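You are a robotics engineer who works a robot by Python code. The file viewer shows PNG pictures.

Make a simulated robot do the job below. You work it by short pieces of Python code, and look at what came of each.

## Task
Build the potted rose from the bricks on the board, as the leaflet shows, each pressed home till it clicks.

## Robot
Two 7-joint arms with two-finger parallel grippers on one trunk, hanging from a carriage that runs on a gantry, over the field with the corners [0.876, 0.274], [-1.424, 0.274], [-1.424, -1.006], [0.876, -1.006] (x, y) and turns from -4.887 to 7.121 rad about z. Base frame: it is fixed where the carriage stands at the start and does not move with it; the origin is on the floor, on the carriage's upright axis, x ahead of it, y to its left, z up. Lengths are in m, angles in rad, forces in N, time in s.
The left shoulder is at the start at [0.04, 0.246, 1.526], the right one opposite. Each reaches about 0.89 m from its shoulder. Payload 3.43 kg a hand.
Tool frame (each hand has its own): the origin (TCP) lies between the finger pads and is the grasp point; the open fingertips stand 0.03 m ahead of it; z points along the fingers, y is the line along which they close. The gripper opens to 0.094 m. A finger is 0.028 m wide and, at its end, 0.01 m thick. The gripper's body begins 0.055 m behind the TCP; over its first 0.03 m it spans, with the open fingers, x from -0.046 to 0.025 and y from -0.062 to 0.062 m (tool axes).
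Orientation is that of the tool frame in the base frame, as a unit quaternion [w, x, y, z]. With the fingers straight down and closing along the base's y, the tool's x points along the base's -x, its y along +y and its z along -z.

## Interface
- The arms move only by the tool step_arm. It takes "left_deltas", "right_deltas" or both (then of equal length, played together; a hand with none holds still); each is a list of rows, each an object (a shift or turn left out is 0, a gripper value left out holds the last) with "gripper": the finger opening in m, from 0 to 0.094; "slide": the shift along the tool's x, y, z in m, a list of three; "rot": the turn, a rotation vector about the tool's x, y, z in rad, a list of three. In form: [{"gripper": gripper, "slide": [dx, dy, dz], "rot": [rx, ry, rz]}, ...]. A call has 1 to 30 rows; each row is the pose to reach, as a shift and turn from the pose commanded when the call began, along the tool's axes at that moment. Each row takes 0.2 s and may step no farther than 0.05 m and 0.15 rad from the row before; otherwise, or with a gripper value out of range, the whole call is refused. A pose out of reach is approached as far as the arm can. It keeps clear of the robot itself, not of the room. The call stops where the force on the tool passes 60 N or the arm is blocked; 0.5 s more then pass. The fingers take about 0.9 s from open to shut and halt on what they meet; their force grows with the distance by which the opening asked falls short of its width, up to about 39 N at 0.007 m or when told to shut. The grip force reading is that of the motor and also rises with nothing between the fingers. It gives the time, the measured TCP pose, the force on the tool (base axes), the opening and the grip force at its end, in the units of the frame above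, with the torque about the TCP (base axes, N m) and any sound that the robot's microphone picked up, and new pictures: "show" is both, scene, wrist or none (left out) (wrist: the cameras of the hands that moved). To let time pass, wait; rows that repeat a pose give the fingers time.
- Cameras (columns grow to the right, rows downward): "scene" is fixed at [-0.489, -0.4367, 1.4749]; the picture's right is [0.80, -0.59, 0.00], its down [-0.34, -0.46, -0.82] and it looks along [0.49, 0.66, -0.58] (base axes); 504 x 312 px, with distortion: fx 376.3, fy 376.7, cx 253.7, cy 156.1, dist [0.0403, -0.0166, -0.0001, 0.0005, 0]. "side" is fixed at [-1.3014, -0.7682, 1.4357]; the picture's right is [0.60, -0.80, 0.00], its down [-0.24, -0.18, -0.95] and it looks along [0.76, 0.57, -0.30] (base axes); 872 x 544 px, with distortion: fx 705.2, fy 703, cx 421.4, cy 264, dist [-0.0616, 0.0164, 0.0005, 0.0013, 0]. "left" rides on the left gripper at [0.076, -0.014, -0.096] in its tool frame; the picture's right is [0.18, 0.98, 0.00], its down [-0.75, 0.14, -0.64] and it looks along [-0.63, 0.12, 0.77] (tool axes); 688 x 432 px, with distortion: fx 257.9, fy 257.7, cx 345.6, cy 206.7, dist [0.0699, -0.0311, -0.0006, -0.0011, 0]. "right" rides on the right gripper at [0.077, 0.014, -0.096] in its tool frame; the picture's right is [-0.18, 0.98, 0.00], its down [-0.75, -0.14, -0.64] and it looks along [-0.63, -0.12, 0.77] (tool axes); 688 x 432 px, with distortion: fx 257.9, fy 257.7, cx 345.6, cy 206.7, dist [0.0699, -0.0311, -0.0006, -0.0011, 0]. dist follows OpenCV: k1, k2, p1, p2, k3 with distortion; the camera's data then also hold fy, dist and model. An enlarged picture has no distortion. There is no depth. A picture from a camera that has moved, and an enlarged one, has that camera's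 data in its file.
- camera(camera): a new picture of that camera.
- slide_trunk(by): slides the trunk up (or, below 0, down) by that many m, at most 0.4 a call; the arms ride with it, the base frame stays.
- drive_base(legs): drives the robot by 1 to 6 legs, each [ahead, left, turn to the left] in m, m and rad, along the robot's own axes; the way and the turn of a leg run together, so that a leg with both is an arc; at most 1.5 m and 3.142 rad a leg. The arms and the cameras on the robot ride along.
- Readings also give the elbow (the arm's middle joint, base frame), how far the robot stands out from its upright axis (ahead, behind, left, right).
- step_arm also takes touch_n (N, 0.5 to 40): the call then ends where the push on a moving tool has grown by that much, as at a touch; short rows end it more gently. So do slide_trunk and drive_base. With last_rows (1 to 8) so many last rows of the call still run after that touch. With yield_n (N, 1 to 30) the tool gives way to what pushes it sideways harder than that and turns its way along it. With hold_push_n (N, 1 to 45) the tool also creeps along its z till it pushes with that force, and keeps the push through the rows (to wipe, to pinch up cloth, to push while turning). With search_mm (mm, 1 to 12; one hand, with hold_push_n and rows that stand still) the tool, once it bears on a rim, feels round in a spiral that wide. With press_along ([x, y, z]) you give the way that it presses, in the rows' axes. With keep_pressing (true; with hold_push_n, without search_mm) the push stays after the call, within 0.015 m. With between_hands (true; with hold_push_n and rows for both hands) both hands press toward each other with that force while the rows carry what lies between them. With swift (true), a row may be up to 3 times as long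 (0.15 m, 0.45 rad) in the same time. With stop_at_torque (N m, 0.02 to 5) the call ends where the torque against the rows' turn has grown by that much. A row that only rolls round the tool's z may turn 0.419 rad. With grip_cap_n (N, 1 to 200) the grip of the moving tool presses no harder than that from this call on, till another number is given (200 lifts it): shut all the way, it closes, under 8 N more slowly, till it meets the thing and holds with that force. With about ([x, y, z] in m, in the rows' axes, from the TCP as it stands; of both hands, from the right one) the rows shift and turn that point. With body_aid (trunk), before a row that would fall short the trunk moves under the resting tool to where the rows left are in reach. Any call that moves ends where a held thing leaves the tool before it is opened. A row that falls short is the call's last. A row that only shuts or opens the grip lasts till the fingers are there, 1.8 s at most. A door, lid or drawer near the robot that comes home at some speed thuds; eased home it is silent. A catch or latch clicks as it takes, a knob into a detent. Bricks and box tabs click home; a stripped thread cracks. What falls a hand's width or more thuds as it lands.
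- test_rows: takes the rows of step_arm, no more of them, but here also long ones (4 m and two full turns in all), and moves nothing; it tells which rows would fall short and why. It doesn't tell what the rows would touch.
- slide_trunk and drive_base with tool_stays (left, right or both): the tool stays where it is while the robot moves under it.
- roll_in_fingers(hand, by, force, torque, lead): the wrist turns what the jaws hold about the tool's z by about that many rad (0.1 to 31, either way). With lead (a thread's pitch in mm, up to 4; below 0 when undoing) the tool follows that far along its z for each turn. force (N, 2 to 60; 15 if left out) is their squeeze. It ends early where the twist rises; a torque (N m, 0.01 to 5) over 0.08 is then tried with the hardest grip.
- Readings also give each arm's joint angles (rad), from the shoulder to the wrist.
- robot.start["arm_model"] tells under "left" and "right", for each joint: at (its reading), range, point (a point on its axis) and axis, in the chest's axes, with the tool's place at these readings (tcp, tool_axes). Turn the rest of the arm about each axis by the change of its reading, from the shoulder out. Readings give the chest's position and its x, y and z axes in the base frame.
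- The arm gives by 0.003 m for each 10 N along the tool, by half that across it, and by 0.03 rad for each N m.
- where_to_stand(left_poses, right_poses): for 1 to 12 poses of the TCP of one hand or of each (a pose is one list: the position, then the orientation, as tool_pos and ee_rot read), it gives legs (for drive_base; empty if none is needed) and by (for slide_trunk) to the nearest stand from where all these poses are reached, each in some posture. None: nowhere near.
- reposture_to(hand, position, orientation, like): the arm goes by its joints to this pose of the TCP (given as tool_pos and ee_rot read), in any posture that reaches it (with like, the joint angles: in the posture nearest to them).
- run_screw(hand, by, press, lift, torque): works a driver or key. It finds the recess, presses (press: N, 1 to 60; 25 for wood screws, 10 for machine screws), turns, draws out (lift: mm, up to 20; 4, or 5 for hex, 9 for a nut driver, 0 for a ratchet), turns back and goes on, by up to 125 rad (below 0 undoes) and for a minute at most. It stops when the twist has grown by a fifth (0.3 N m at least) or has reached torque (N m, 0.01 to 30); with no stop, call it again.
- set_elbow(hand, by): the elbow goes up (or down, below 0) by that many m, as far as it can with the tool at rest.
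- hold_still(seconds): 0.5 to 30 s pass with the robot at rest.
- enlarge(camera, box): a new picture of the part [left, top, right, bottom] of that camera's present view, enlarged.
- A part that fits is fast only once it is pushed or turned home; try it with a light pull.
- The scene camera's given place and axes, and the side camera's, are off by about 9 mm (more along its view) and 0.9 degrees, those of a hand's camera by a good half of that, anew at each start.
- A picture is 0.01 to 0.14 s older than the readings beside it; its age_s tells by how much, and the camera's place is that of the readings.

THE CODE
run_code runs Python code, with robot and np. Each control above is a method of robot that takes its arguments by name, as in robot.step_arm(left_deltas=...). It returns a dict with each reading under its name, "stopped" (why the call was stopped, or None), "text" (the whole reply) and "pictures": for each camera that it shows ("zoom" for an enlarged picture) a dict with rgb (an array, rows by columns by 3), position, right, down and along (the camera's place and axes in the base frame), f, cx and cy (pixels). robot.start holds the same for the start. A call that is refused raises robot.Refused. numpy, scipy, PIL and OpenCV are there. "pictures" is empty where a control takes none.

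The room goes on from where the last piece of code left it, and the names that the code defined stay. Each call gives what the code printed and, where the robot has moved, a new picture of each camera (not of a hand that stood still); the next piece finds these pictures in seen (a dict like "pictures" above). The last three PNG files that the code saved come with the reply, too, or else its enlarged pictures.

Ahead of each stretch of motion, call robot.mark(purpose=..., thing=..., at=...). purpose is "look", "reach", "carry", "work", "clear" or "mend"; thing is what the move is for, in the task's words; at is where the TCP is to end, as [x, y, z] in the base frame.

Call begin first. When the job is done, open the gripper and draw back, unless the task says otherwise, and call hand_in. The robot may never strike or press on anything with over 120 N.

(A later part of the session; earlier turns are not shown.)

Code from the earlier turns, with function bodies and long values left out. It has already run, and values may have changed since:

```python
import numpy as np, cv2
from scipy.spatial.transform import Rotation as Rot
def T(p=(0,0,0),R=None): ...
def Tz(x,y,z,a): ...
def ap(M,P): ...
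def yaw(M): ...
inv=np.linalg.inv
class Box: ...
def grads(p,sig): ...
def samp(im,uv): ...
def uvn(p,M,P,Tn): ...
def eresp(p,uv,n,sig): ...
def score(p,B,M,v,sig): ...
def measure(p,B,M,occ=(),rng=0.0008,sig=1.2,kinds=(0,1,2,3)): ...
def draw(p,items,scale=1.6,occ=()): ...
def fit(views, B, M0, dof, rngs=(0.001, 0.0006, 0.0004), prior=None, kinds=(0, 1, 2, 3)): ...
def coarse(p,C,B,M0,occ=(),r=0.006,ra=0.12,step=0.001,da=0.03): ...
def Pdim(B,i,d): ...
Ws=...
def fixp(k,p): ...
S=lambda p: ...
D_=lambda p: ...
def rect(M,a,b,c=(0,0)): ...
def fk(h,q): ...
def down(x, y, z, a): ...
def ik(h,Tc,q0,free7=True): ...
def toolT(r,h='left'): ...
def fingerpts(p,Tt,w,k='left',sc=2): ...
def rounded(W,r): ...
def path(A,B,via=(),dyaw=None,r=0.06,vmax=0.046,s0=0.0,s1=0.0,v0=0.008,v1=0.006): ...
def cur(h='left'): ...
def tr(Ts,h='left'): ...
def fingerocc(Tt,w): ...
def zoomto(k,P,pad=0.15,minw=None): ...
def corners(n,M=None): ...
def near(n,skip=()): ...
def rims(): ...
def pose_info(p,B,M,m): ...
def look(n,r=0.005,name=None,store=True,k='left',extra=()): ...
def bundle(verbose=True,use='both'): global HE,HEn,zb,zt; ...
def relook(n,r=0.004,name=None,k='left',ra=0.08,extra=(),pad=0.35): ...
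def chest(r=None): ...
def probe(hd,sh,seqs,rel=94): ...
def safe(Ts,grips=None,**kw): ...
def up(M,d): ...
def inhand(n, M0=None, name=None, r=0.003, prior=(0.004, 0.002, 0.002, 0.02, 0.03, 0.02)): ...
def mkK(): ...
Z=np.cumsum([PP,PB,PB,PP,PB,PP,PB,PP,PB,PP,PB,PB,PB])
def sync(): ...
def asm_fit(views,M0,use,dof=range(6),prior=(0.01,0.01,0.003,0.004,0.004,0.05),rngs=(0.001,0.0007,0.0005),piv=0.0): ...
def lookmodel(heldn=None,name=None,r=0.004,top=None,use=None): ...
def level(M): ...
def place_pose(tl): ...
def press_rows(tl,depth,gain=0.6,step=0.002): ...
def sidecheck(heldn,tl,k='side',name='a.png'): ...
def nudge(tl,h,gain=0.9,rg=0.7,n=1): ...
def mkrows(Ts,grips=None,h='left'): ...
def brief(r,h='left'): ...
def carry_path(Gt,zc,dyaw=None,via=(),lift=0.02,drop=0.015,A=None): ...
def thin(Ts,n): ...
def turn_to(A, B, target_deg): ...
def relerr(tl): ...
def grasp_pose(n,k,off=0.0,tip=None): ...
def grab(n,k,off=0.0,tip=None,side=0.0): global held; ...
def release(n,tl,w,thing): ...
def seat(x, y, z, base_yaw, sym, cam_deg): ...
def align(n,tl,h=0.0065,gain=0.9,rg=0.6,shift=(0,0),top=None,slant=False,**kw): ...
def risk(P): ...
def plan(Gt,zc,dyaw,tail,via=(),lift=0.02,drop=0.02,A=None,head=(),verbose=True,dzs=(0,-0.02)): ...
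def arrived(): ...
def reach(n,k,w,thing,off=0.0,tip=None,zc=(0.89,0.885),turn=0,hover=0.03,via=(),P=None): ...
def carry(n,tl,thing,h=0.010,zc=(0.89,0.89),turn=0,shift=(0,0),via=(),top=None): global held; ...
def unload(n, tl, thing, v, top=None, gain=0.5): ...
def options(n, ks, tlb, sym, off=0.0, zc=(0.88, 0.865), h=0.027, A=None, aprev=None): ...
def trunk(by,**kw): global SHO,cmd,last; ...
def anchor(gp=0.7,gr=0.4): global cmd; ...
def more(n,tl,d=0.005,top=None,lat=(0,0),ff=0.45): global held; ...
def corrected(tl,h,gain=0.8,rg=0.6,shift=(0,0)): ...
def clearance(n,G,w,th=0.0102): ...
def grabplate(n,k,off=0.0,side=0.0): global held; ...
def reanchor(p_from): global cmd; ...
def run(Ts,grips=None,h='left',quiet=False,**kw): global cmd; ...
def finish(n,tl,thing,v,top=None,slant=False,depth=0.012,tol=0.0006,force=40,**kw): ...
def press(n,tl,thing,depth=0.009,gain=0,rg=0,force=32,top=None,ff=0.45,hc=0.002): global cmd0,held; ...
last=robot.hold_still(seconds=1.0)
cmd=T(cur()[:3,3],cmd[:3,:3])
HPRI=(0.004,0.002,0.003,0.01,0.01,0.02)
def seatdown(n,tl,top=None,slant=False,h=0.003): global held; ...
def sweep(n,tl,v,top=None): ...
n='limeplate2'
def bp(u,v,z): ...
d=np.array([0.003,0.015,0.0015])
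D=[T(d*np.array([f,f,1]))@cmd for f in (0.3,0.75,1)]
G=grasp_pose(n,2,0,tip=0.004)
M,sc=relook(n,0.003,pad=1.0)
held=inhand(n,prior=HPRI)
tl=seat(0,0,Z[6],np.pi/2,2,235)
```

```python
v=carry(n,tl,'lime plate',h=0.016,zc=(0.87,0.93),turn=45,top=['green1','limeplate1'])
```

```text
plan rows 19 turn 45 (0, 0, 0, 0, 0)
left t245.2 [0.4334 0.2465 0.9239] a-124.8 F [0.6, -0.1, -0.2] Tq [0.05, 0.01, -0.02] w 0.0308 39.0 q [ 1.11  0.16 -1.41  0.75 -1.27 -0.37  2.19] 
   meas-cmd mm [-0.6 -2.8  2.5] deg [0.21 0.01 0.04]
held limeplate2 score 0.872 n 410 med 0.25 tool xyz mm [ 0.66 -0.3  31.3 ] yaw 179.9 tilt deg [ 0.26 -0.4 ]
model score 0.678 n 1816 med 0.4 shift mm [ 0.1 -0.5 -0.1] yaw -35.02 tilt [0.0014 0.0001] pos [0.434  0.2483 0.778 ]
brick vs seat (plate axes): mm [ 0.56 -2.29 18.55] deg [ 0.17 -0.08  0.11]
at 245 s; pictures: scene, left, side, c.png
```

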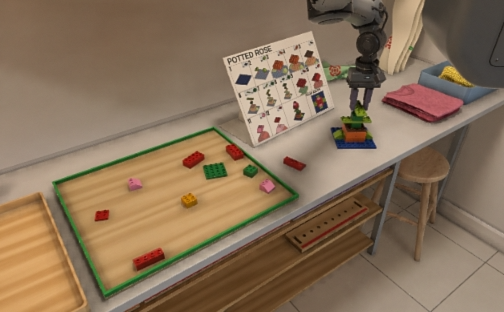

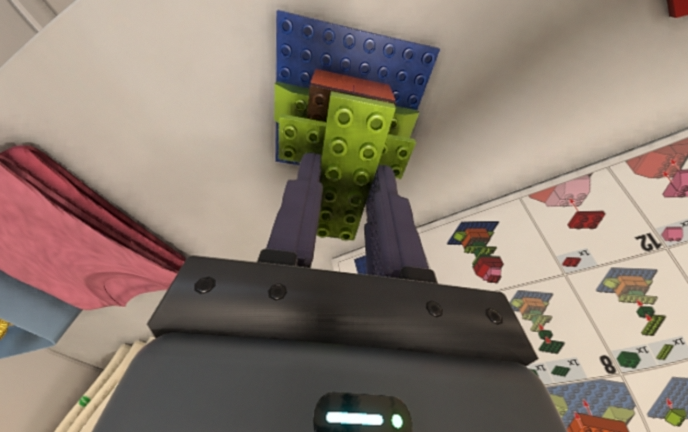

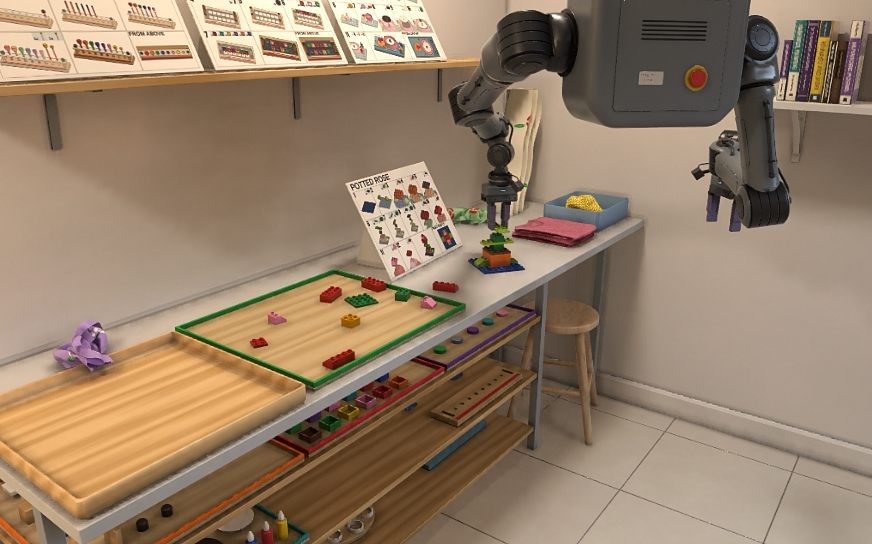

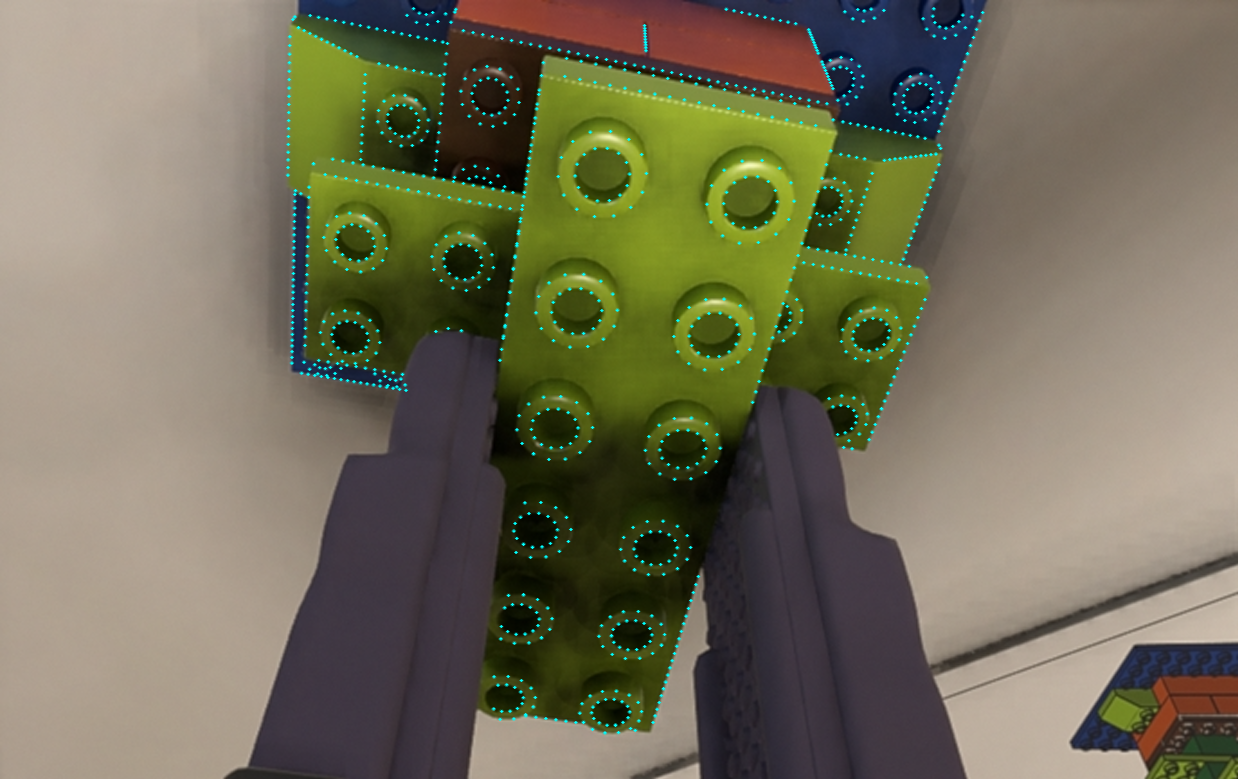

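```python
print({k:v for k,v in last.items() if 'elbow' in k or 'chest' in k})
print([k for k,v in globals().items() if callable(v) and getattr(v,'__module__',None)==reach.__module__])
am=robot.start['arm_model']['left'];print(am)
```

```text
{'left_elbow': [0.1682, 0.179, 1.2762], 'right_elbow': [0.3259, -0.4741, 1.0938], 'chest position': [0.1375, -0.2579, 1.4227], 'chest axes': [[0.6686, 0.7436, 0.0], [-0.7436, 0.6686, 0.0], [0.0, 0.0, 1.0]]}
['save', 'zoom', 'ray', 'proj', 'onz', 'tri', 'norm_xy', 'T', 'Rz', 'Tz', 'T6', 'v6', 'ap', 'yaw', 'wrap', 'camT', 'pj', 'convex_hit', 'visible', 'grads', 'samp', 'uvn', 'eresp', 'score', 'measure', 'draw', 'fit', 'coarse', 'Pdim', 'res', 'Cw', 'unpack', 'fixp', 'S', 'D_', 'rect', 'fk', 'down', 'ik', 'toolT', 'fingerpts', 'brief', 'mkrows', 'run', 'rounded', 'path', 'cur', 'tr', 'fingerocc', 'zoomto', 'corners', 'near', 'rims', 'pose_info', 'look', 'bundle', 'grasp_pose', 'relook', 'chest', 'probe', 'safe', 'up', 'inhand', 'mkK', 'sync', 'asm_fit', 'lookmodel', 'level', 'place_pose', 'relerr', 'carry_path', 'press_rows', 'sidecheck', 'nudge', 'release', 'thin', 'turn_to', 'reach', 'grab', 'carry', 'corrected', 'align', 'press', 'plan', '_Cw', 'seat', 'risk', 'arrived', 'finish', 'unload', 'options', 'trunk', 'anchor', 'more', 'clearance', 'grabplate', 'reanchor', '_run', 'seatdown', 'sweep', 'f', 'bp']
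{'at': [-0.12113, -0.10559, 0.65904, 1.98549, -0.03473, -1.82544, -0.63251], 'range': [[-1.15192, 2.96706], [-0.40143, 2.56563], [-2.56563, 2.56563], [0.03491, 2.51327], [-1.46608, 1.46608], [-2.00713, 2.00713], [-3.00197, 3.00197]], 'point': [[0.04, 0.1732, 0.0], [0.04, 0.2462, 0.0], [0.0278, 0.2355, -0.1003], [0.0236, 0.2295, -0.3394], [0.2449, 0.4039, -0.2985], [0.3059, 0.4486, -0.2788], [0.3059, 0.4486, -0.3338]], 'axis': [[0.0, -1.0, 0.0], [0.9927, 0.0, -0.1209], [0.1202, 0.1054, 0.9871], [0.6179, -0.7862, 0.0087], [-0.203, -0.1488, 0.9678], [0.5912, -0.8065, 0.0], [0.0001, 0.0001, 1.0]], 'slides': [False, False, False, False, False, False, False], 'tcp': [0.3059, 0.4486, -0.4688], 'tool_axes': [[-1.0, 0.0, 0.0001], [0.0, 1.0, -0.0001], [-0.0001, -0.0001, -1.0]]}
at 245 s; pictures: none, as the robot has not moved
```

```python
def jac(q):
    Ch=chest();Tm=np.eye(4);ax=[];pt=[]
    for i in range(7):
        a=Tm[:3,:3]@np.array(am['axis'][i]);p_=ap(Tm,am['point'][i]);ax.append(a/np.linalg.norm(a));pt.append(p_)
        R=Rot.from_rotvec(ax[-1]*(q[i]-am['at'][i])).as_matrix();Tm=T(p_-R@p_,R)@Tm
    tcp=ap(Tm,am['tcp']);R=Ch[:3,:3]
    return np.array([np.r_[R@np.cross(a,tcp-p_),R@a] for a,p_ in zip(ax,pt)]).T,ap(Ch,tcp)
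qn=last['left_joint_angles'] if 'left_joint_angles' in last else None
print([k for k in last if 'joint' in k])
for q in ([0.48,-0.13,-0.22,1.01,0.17,-1.5,-1.36],[1.11,0.16,-1.41,0.75,-1.27,-0.37,2.19]):
    J,t=jac(q)
    for K in ([1,1,1,1,1,1,1],[1,1,1,1,.3,.3,.3],[2,2,1,1,.3,.3,.3],[1,1,.5,.5,.2,.2,.2]):
        d=J@np.diag(1/np.array(K,float))@J.T@[0,0,1,0,0,0];print(np.round(t,3),K,np.round(d/d[2],2),round(d[2],3))
```

```text
['left_joint angles', 'right_joint angles', "left joints allow a turn about the tool's z of"]
[0.432 0.246 0.895] [1, 1, 1, 1, 1, 1, 1] [ 0.75  0.46  1.    1.25 -1.72 -0.14] 0.424
[0.432 0.246 0.895] [1, 1, 1, 1, 0.3, 0.3, 0.3] [ 0.75  0.47  1.    1.25 -1.72 -0.14] 0.424
[0.432 0.246 0.895] [2, 2, 1, 1, 0.3, 0.3, 0.3] [ 0.71  0.44  1.    1.33 -1.86 -0.11] 0.276
[0.432 0.246 0.895] [1, 1, 0.5, 0.5, 0.2, 0.2, 0.2] [ 0.71  0.44  1.    1.33 -1.86 -0.11] 0.552
[0.434 0.247 0.925] [1, 1, 1, 1, 1, 1, 1] [ 0.81  0.38  1.    0.8  -1.69 -0.16] 0.337
[0.434 0.247 0.925] [1, 1, 1, 1, 0.3, 0.3, 0.3] [ 0.81  0.39  1.    0.82 -1.7  -0.15] 0.337
[0.434 0.247 0.925] [2, 2, 1, 1, 0.3, 0.3, 0.3] [ 0.89  0.25  1.    0.45 -1.99 -0.13] 0.193
[0.434 0.247 0.925] [1, 1, 0.5, 0.5, 0.2, 0.2, 0.2] [ 0.88  0.24  1.    0.44 -1.98 -0.13] 0.387
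at 245 s; pictures: none, as the robot has not moved
```

```python
top=['green1','limeplate1']
v=seatdown(n,tl,top)
```

```text
left t246.3 [0.4332 0.2488 0.9098] a-124.8 F [-1.0, -0.5, 4.5] Tq [-0.02, 0.02, -0.05] w 0.0308 38.6 q [ 1.09  0.13 -1.42  0.67 -1.23 -0.35  2.14] 
   meas-cmd mm [-1.  -0.1  2.2] deg [0.02 0.2  0.2 ]
model score 0.671 n 1803 med 0.43 shift mm [-0.9 -0.1  1. ] yaw -34.95 tilt [0.0012 0.0031] pos [0.4331 0.2482 0.779 ]
brick vs seat (plate axes): mm [ 0.03 -0.22  3.5 ] deg [ 0.15 -0.02  0.04]
at 246 s; pictures: scene, left, side, c.png
```

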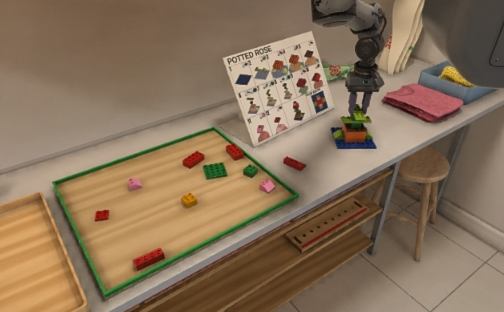

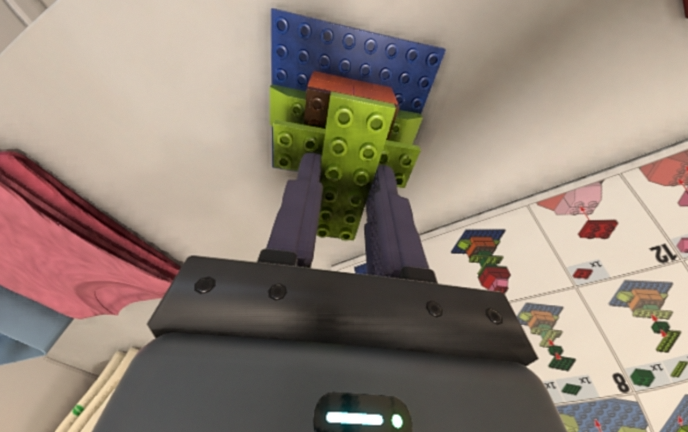

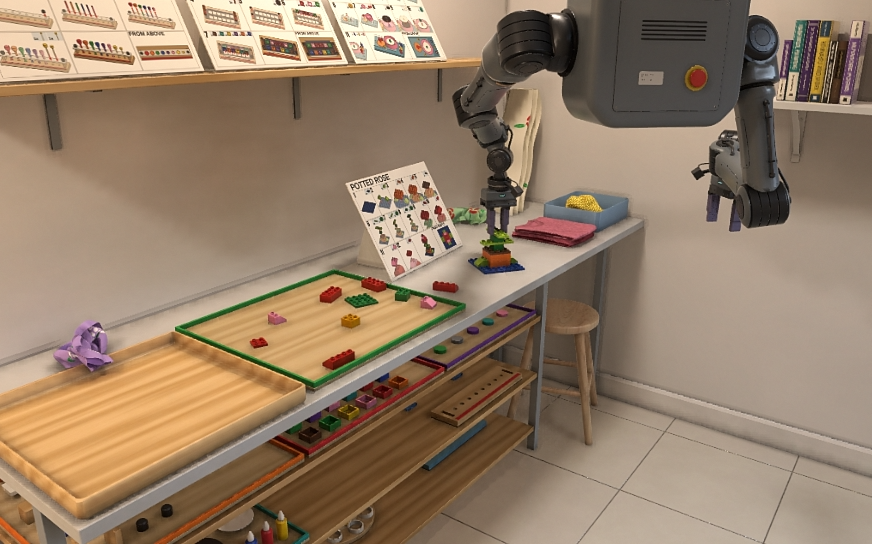

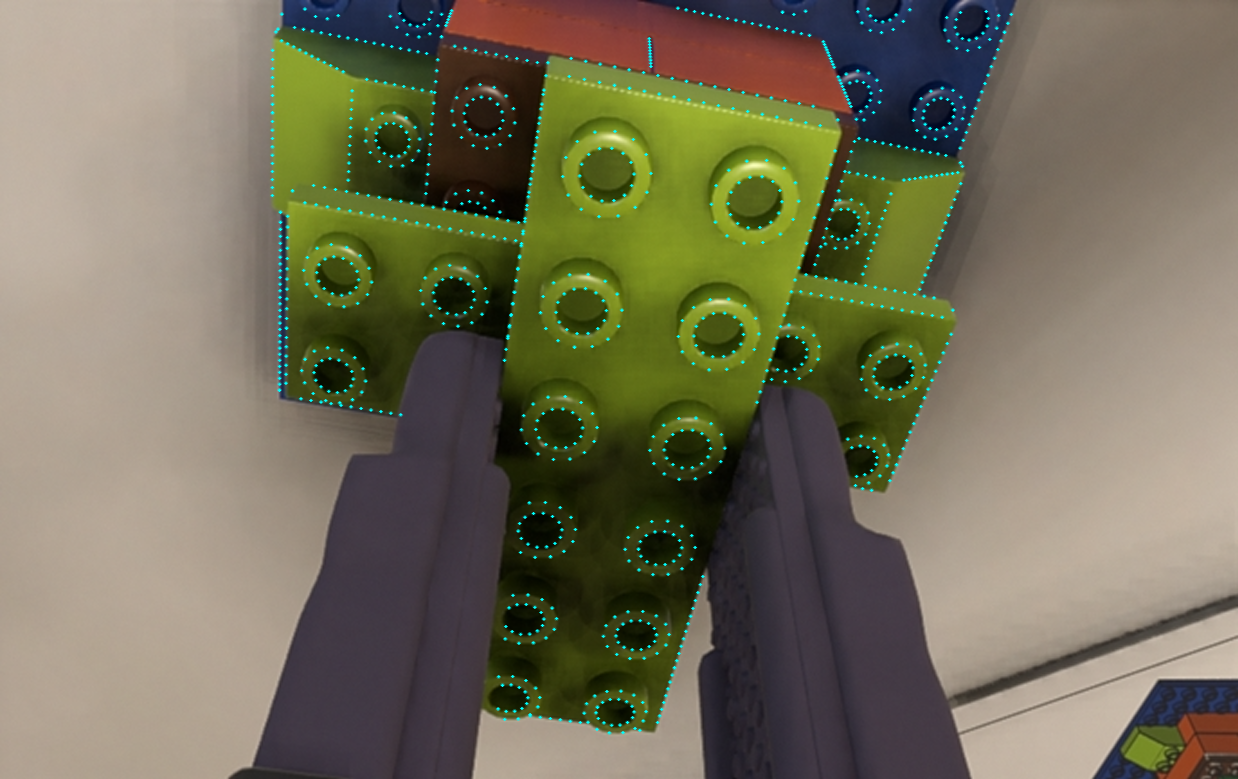

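```python
ck,v=press(n,tl,'lime plate',depth=0.009,force=40,top=top);print(ck)
```

```text
left t247.6 [0.4327 0.2491 0.9054] a-125.0 F [2.1, 0.5, 21.9] Tq [-0.05, 0.16, 0.06] w 0.0308 39.2 q [ 1.09  0.14 -1.42  0.68 -1.22 -0.36  2.14] 
   > heard: click
   meas-cmd mm [ 2.6  3.  10.3] deg [ 0.18 -0.1   0.04]
held limeplate2 score 0.868 n 410 med 0.26 tool xyz mm [ 0.67 -0.31 31.26] yaw 179.89 tilt deg [ 0.3  -0.42]
model score 0.678 n 1837 med 0.43 shift mm [-0.2  0.4 -1. ] yaw -35.07 tilt [0.     0.0026] pos [0.4329 0.2486 0.778 ]
brick vs seat (plate axes): mm [ 0.01 -0.25  0.18] deg [ 0.37 -0.17 -0.01]
True
at 248 s; pictures: scene, left, side, c.png
```

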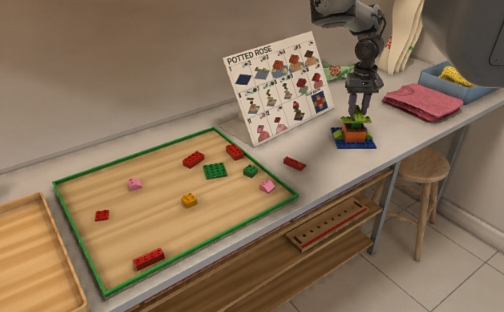

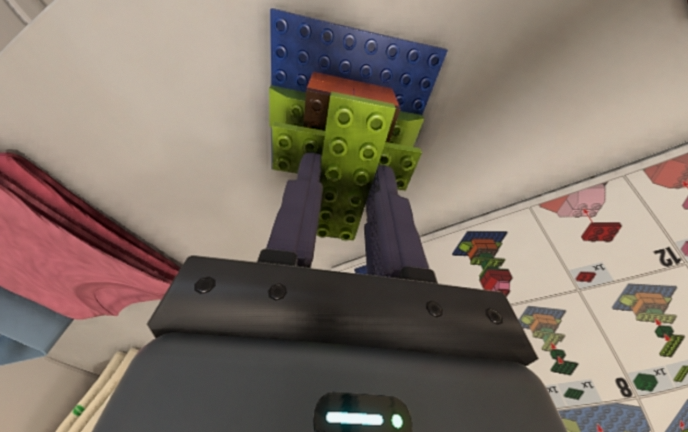

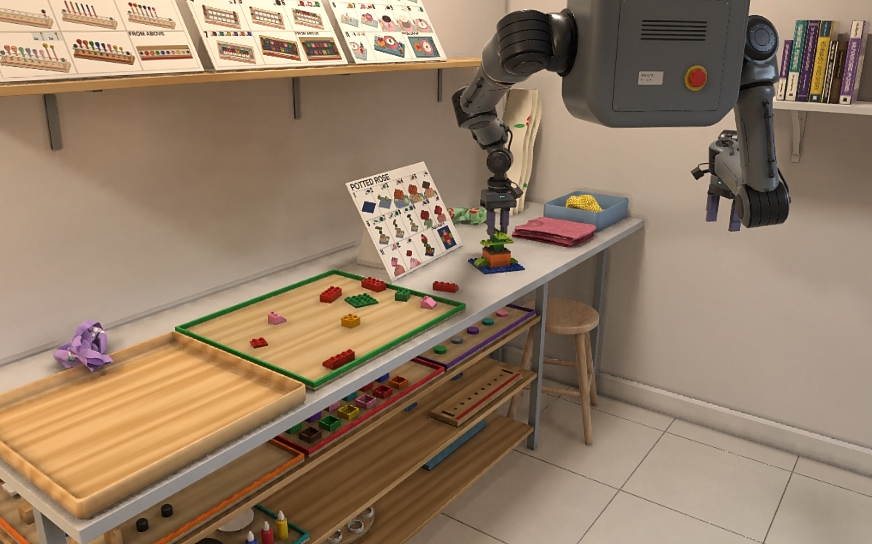

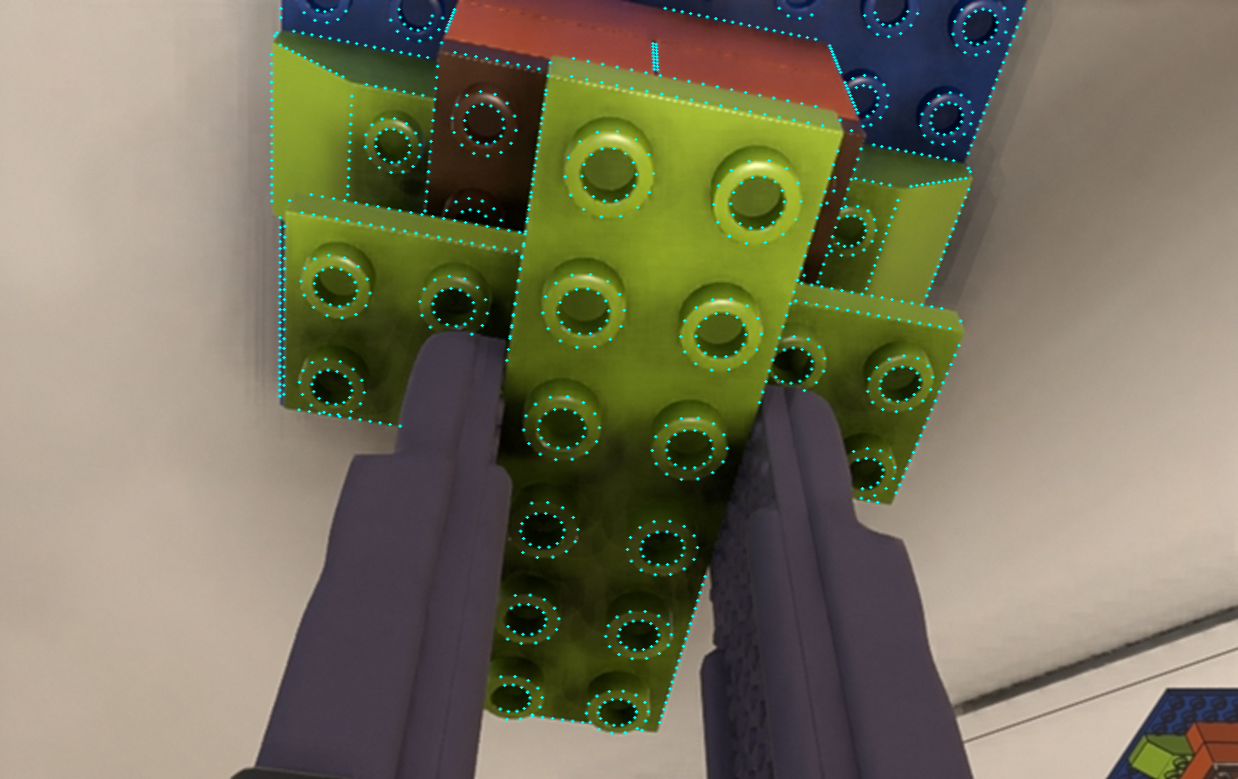

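```python
release(n,tl,0.046,'lime plate');anchor(0.7,0)
n='green3';print(np.degrees(yaw(Ws[n])))
for k in range(4): print(k,round(np.degrees(yaw(grasp_pose(n,k)))%360),clearance(n,grasp_pose(n,k),0.046))
options(n,range(4),Tz(0,0,Z[7],0),4)
```

```text
left t248.5 [0.4317 0.2507 0.906 ] a-125.0 F [0.1, 0.0, -1.5] Tq [-0.01, 0.0, -0.02] w 0.0456 0.2 q [ 1.09  0.14 -1.42  0.68 -1.22 -0.36  2.13] 
   meas-cmd mm [-1.7  1.7  0.3] deg [0.22 0.05 0.04]
model score 0.68 n 1483 med 0.46 shift mm [-1.2  0.8  0.8] yaw -35.11 tilt [ 0.0007 -0.    ] pos [0.4317 0.2494 0.7787]
-69.90961352457501
0 290 {'rim': np.float64(4.5)}
1 20 {'rim': np.float64(15.9)}
2 110 {'rim': np.float64(4.5)}
3 200 {'rim': np.float64(15.9)}
green3 k 0 reach turn 55 rho 28 (13, 0) | cam 325 carry turn 35 rho 110 (13, 0)
green3 k 0 reach turn 55 rho 28 (13, 0) | cam 55 carry turn -235 rho -160 (33, 0)
green3 k 0 reach turn 55 rho 28 (13, 0) | cam 145 carry turn -145 rho -70 (22, 0)
green3 k 0 reach turn 55 rho 28 (13, 0) | cam 235 carry turn -55 rho 20 (13, 0)
green3 k 1 reach turn 145 rho 118 (22, 0) | cam 55 carry turn -325 rho -160 (44, 0)
green3 k 1 reach turn 145 rho 118 (22, 0) | cam 145 carry turn -235 rho -70 (33, 0)
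green3 k 1 reach turn 145 rho 118 (22, 0) | cam 235 carry turn -145 rho 20 (22, 0)
green3 k 1 reach turn 145 rho 118 (22, 0) | cam 325 carry turn -55 rho 110 (13, 0)
green3 k 2 reach turn -125 rho -152 (20, 0) | cam 145 carry turn 35 rho -70 (13, 0)
green3 k 2 reach turn -125 rho -152 (20, 0) | cam 235 carry turn 125 rho 20 (20, 0)
green3 k 2 reach turn -125 rho -152 (20, 0) | cam 325 carry turn 215 rho 110 (31, 0)
green3 k 2 reach turn -125 rho -152 (20, 0) | cam 55 carry turn -55 rho -160 (13, 0)
green3 k 3 reach turn -35 rho -62 (13, 0) | cam 235 carry turn 35 rho 20 (13, 0)
green3 k 3 reach turn -35 rho -62 (13, 0) | cam 325 carry turn 125 rho 110 (20, 0)
green3 k 3 reach turn -35 rho -62 (13, 0) | cam 55 carry turn -145 rho -160 (22, 0)
green3 k 3 reach turn -35 rho -62 (13, 0) | cam 145 carry turn -55 rho -70 (13, 0)
at 249 s; pictures: scene, left, side, 583_zoom.png
```

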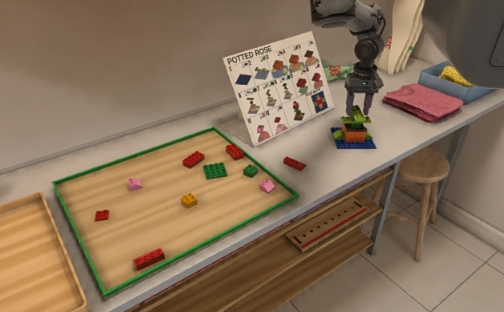

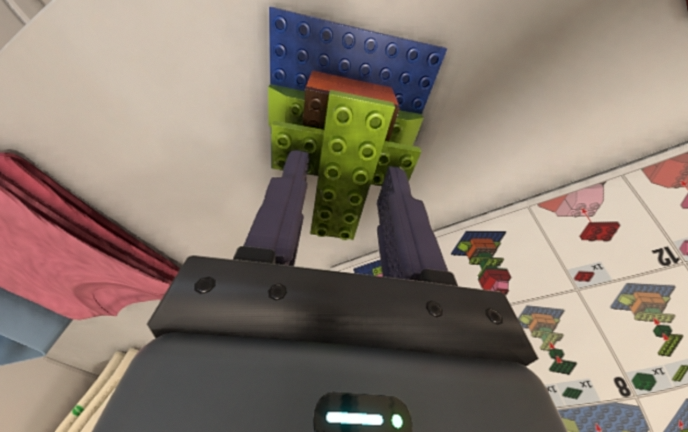

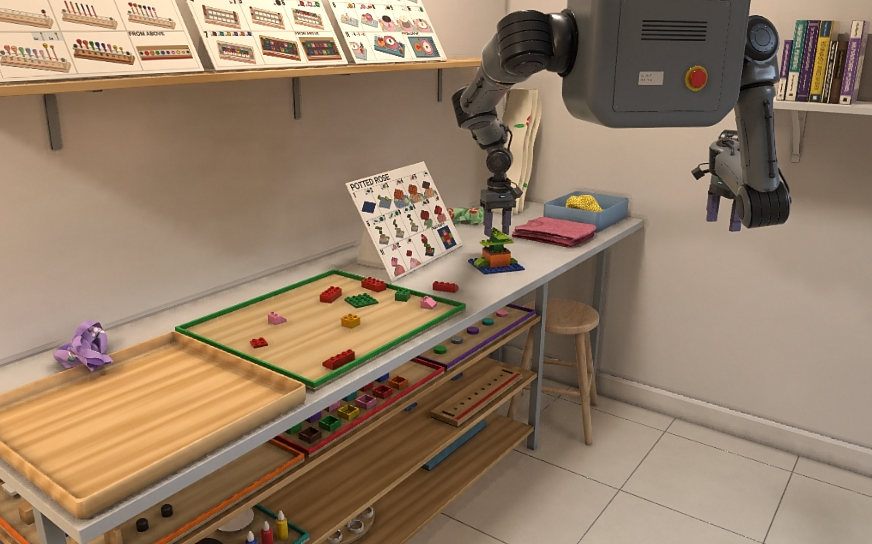

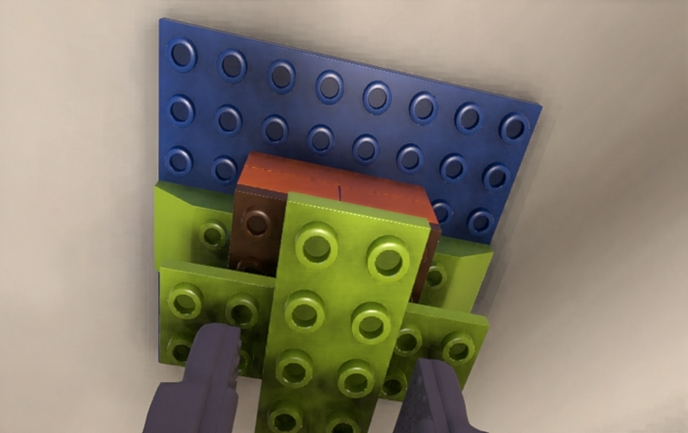

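```python
reach(n,3,0.048,'green brick',zc=(0.935,0.87),turn=-35)
print(clearance(n,grasp_pose(n,3),0.048))
```

```text
plan rows 13 turn -35 (0, 0, 0, 0, 0)
left t251.5 [0.0283 0.2788 0.8612] a-159.6 F [0.0, 0.4, 0.1] Tq [-0.02, 0.02, 0.02] w 0.048 0.2 q [ 0.74  1.21 -1.52  1.64 -0.84 -0.31  1.39] 
   meas-cmd mm [-0.7 -5.1  2.1] deg [ 0.  -0.   0.3]
green3 left score 0.779 n 211 med 0.35 shift mm [ 0.3 -0.2] deg -0.19
{'rim': np.float64(15.4)}
at 251 s; pictures: scene, left, side, a.png
```

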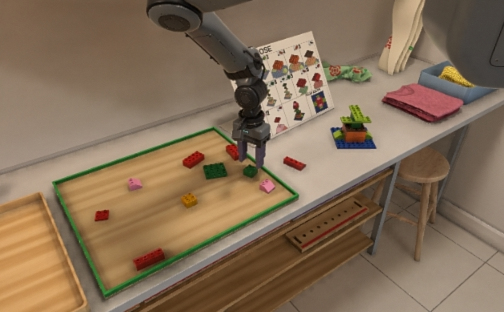

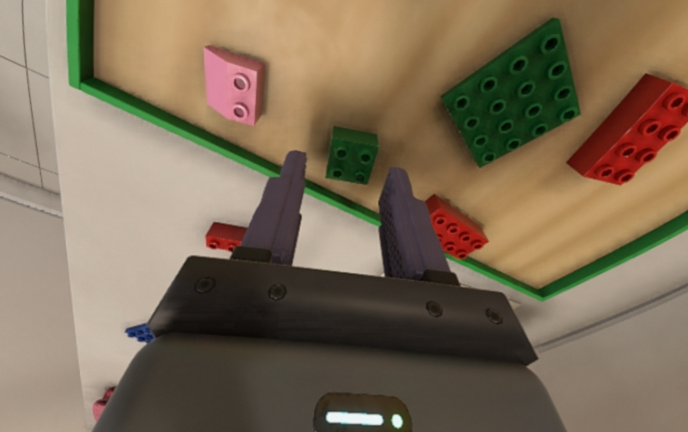

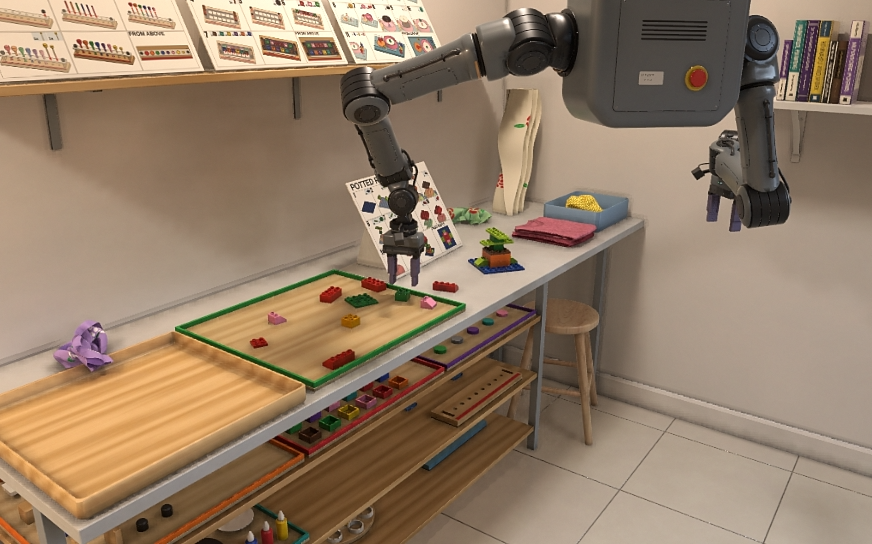

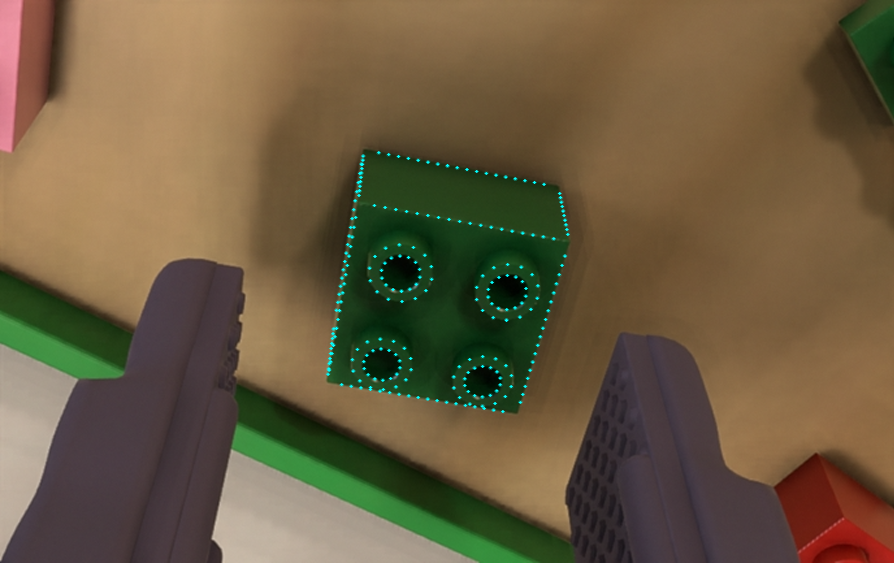

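```python
print(last['left_elbow'])
anchor(0.5,0)
grab(n,3)
for a in (145,235):
    tl=seat(0,0,Z[7],0,4,a);print(a,np.degrees(yaw(place_pose(tl))),place_pose(tl)[:3,3])
```

```text
[-0.1783, 0.216, 1.3139]
left t253.3 [0.0315 0.285  0.8241] a-160.5 F [-0.1, -0.3, 0.1] Tq [0.0, 0.03, -0.02] w 0.048 0.0 q [ 0.7   1.13 -1.53  1.51 -0.78 -0.29  1.32] 
   meas-cmd mm [ 2.2  1.3 -1. ] deg [ 0.    0.   -0.45]
green3 left score 0.762 n 196 med 0.37 shift mm [ 0.8 -0.5] deg 0.25
before closing: brick in tool mm [ 1.9 -1.2 38. ]
grip 0.0307 39.6 [-0.4, 0.4, -0.7]
held green3 score 0.813 n 165 med 0.45 tool xyz mm [ 1.67 -0.22 38.07] yaw 90.01 tilt deg [ 0.18 -0.12]
145 144.87973330243366 [0.43319762 0.24855744 0.91920287]
235 -125.12037891305677 [0.43267266 0.2507494  0.91920335]
at 254 s; pictures: scene, left, side, 591_zoom.png, 593_zoom.png
```

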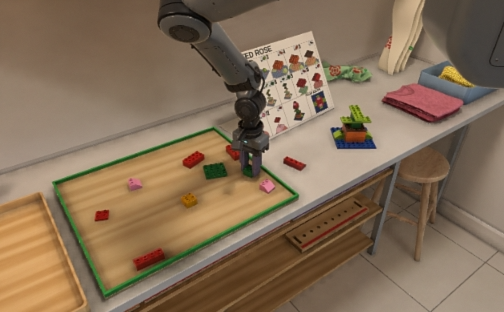

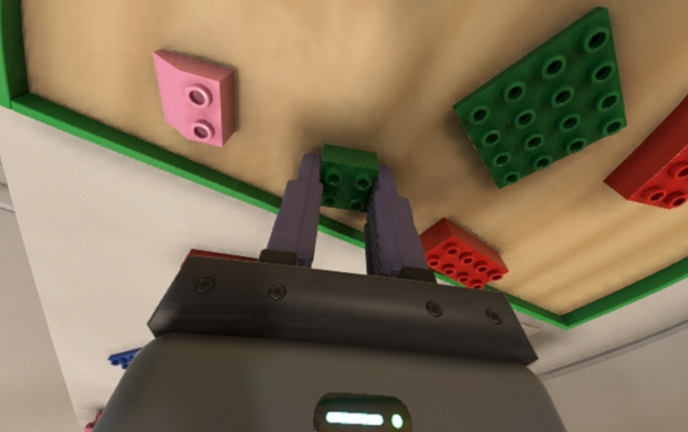

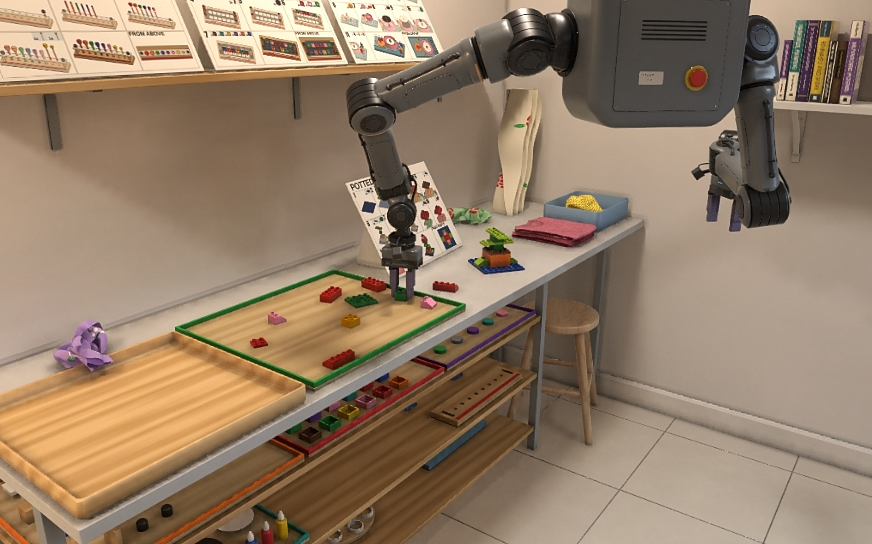

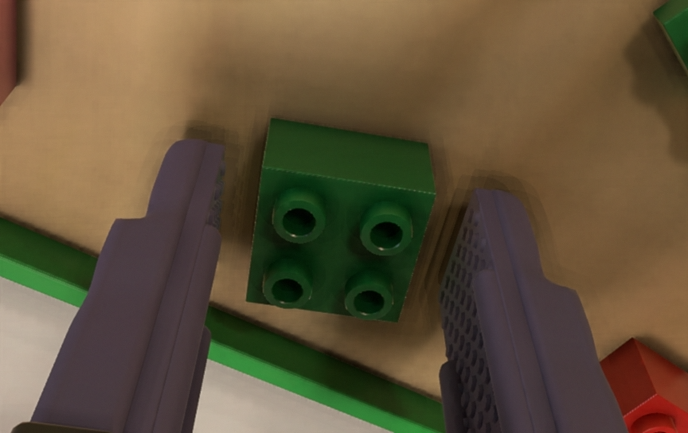

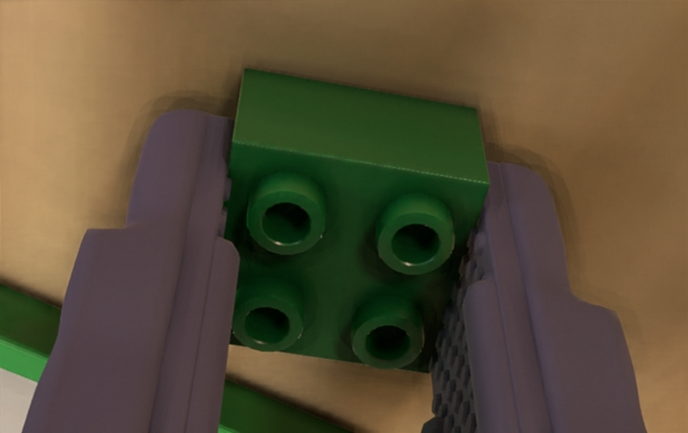

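```python
top=['limeplate2']
tl=seat(0,0,Z[7],0,4,235)
v=carry(n,tl,'green brick',h=0.016,zc=(0.875,0.94),turn=35,top=top)
v=seatdown(n,tl,top)
```

```text
plan rows 13 turn 35 (0, 0, 0, 0, 0)
left t257.3 [0.4324 0.2504 0.9366] a-125.6 F [-0.6, 0.4, 0.1] Tq [0.03, -0.04, 0.03] w 0.0307 39.3 q [ 1.12  0.18 -1.38  0.77 -1.3  -0.38  2.18] 
   meas-cmd mm [-0.2 -0.4  1.4] deg [-0.15 -0.43 -0.47]
held green3 score 0.825 n 164 med 0.44 tool xyz mm [ 2.37 -0.41 37.33] yaw 89.94 tilt deg [ 0.42 -0.38]
model score 0.711 n 2563 med 0.44 shift mm [ 0.6 -0.8  0.3] yaw -35.09 tilt [-0.0021  0.0001] pos [0.4323 0.2486 0.779 ]
brick vs seat (plate axes): mm [-0.24 -0.53 17.85] deg [-0.19 -0.58 -0.57]
left t258.2 [0.4341 0.2501 0.9223] a-125.0 F [-0.7, 0.0, 4.4] Tq [-0.01, 0.08, -0.01] w 0.0307 39.0 q [ 1.11  0.14 -1.39  0.7  -1.27 -0.37  2.15] 
   meas-cmd mm [ 1.4 -0.6  1. ] deg [-0.25 -0.1  -0.33]
model score 0.712 n 2470 med 0.48 shift mm [ 0.  -1.2 -0.8] yaw -35.01 tilt [-0.0018  0.0005] pos [0.4324 0.2474 0.7782]
brick vs seat (plate axes): mm [0.55 0.97 4.36] deg [-0.36 -0.48 -0.03]
at 258 s; pictures: scene, left, side, c.png
```

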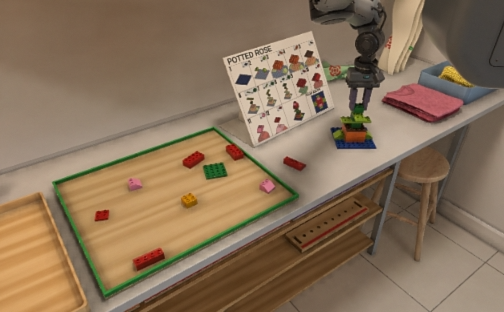

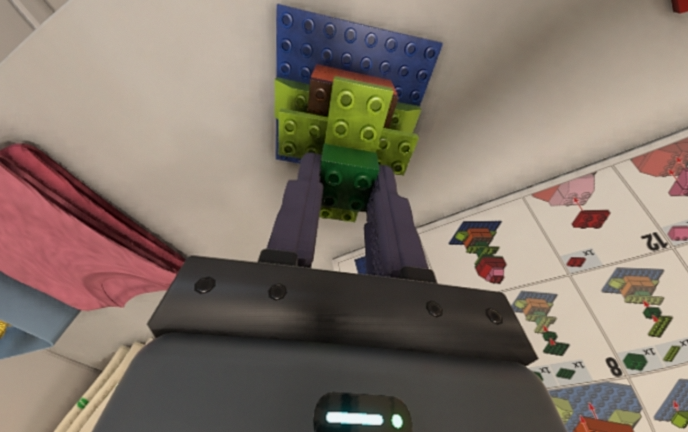

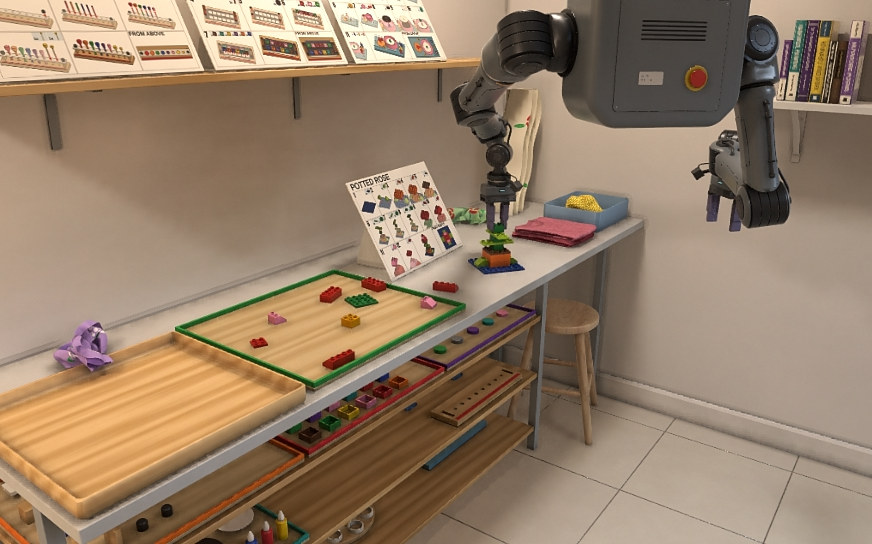

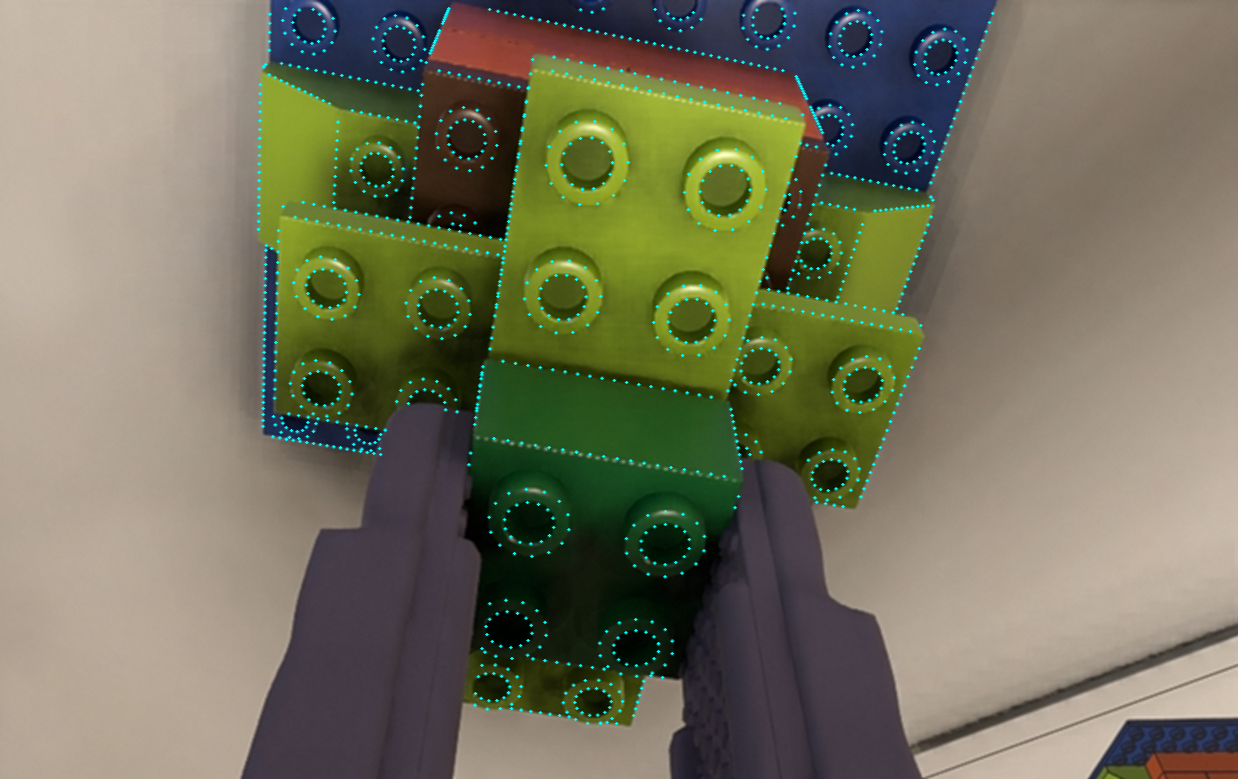

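```python
v=sweep(n,tl,v,top)
```

```text
left t258.9 [0.4336 0.2497 0.9224] a-125.0 F [3.1, 0.7, 6.3] Tq [-0.03, 0.01, -0.02] w 0.0307 38.7 q [ 1.1   0.16 -1.39  0.72 -1.27 -0.37  2.16] 
   meas-cmd mm [2.9 0.  2.1] deg [-0.09 -0.14 -0.33]
model score 0.66 n 2448 med 0.42 shift mm [-0.6 -0.   0. ] yaw -34.96 tilt [ 0.0006 -0.0006] pos [0.4318 0.2473 0.7782]
brick vs seat (plate axes): mm [0.52 0.77 4.43] deg [-0.18 -0.58 -0.08]
at 259 s; pictures: scene, side, c.png
```

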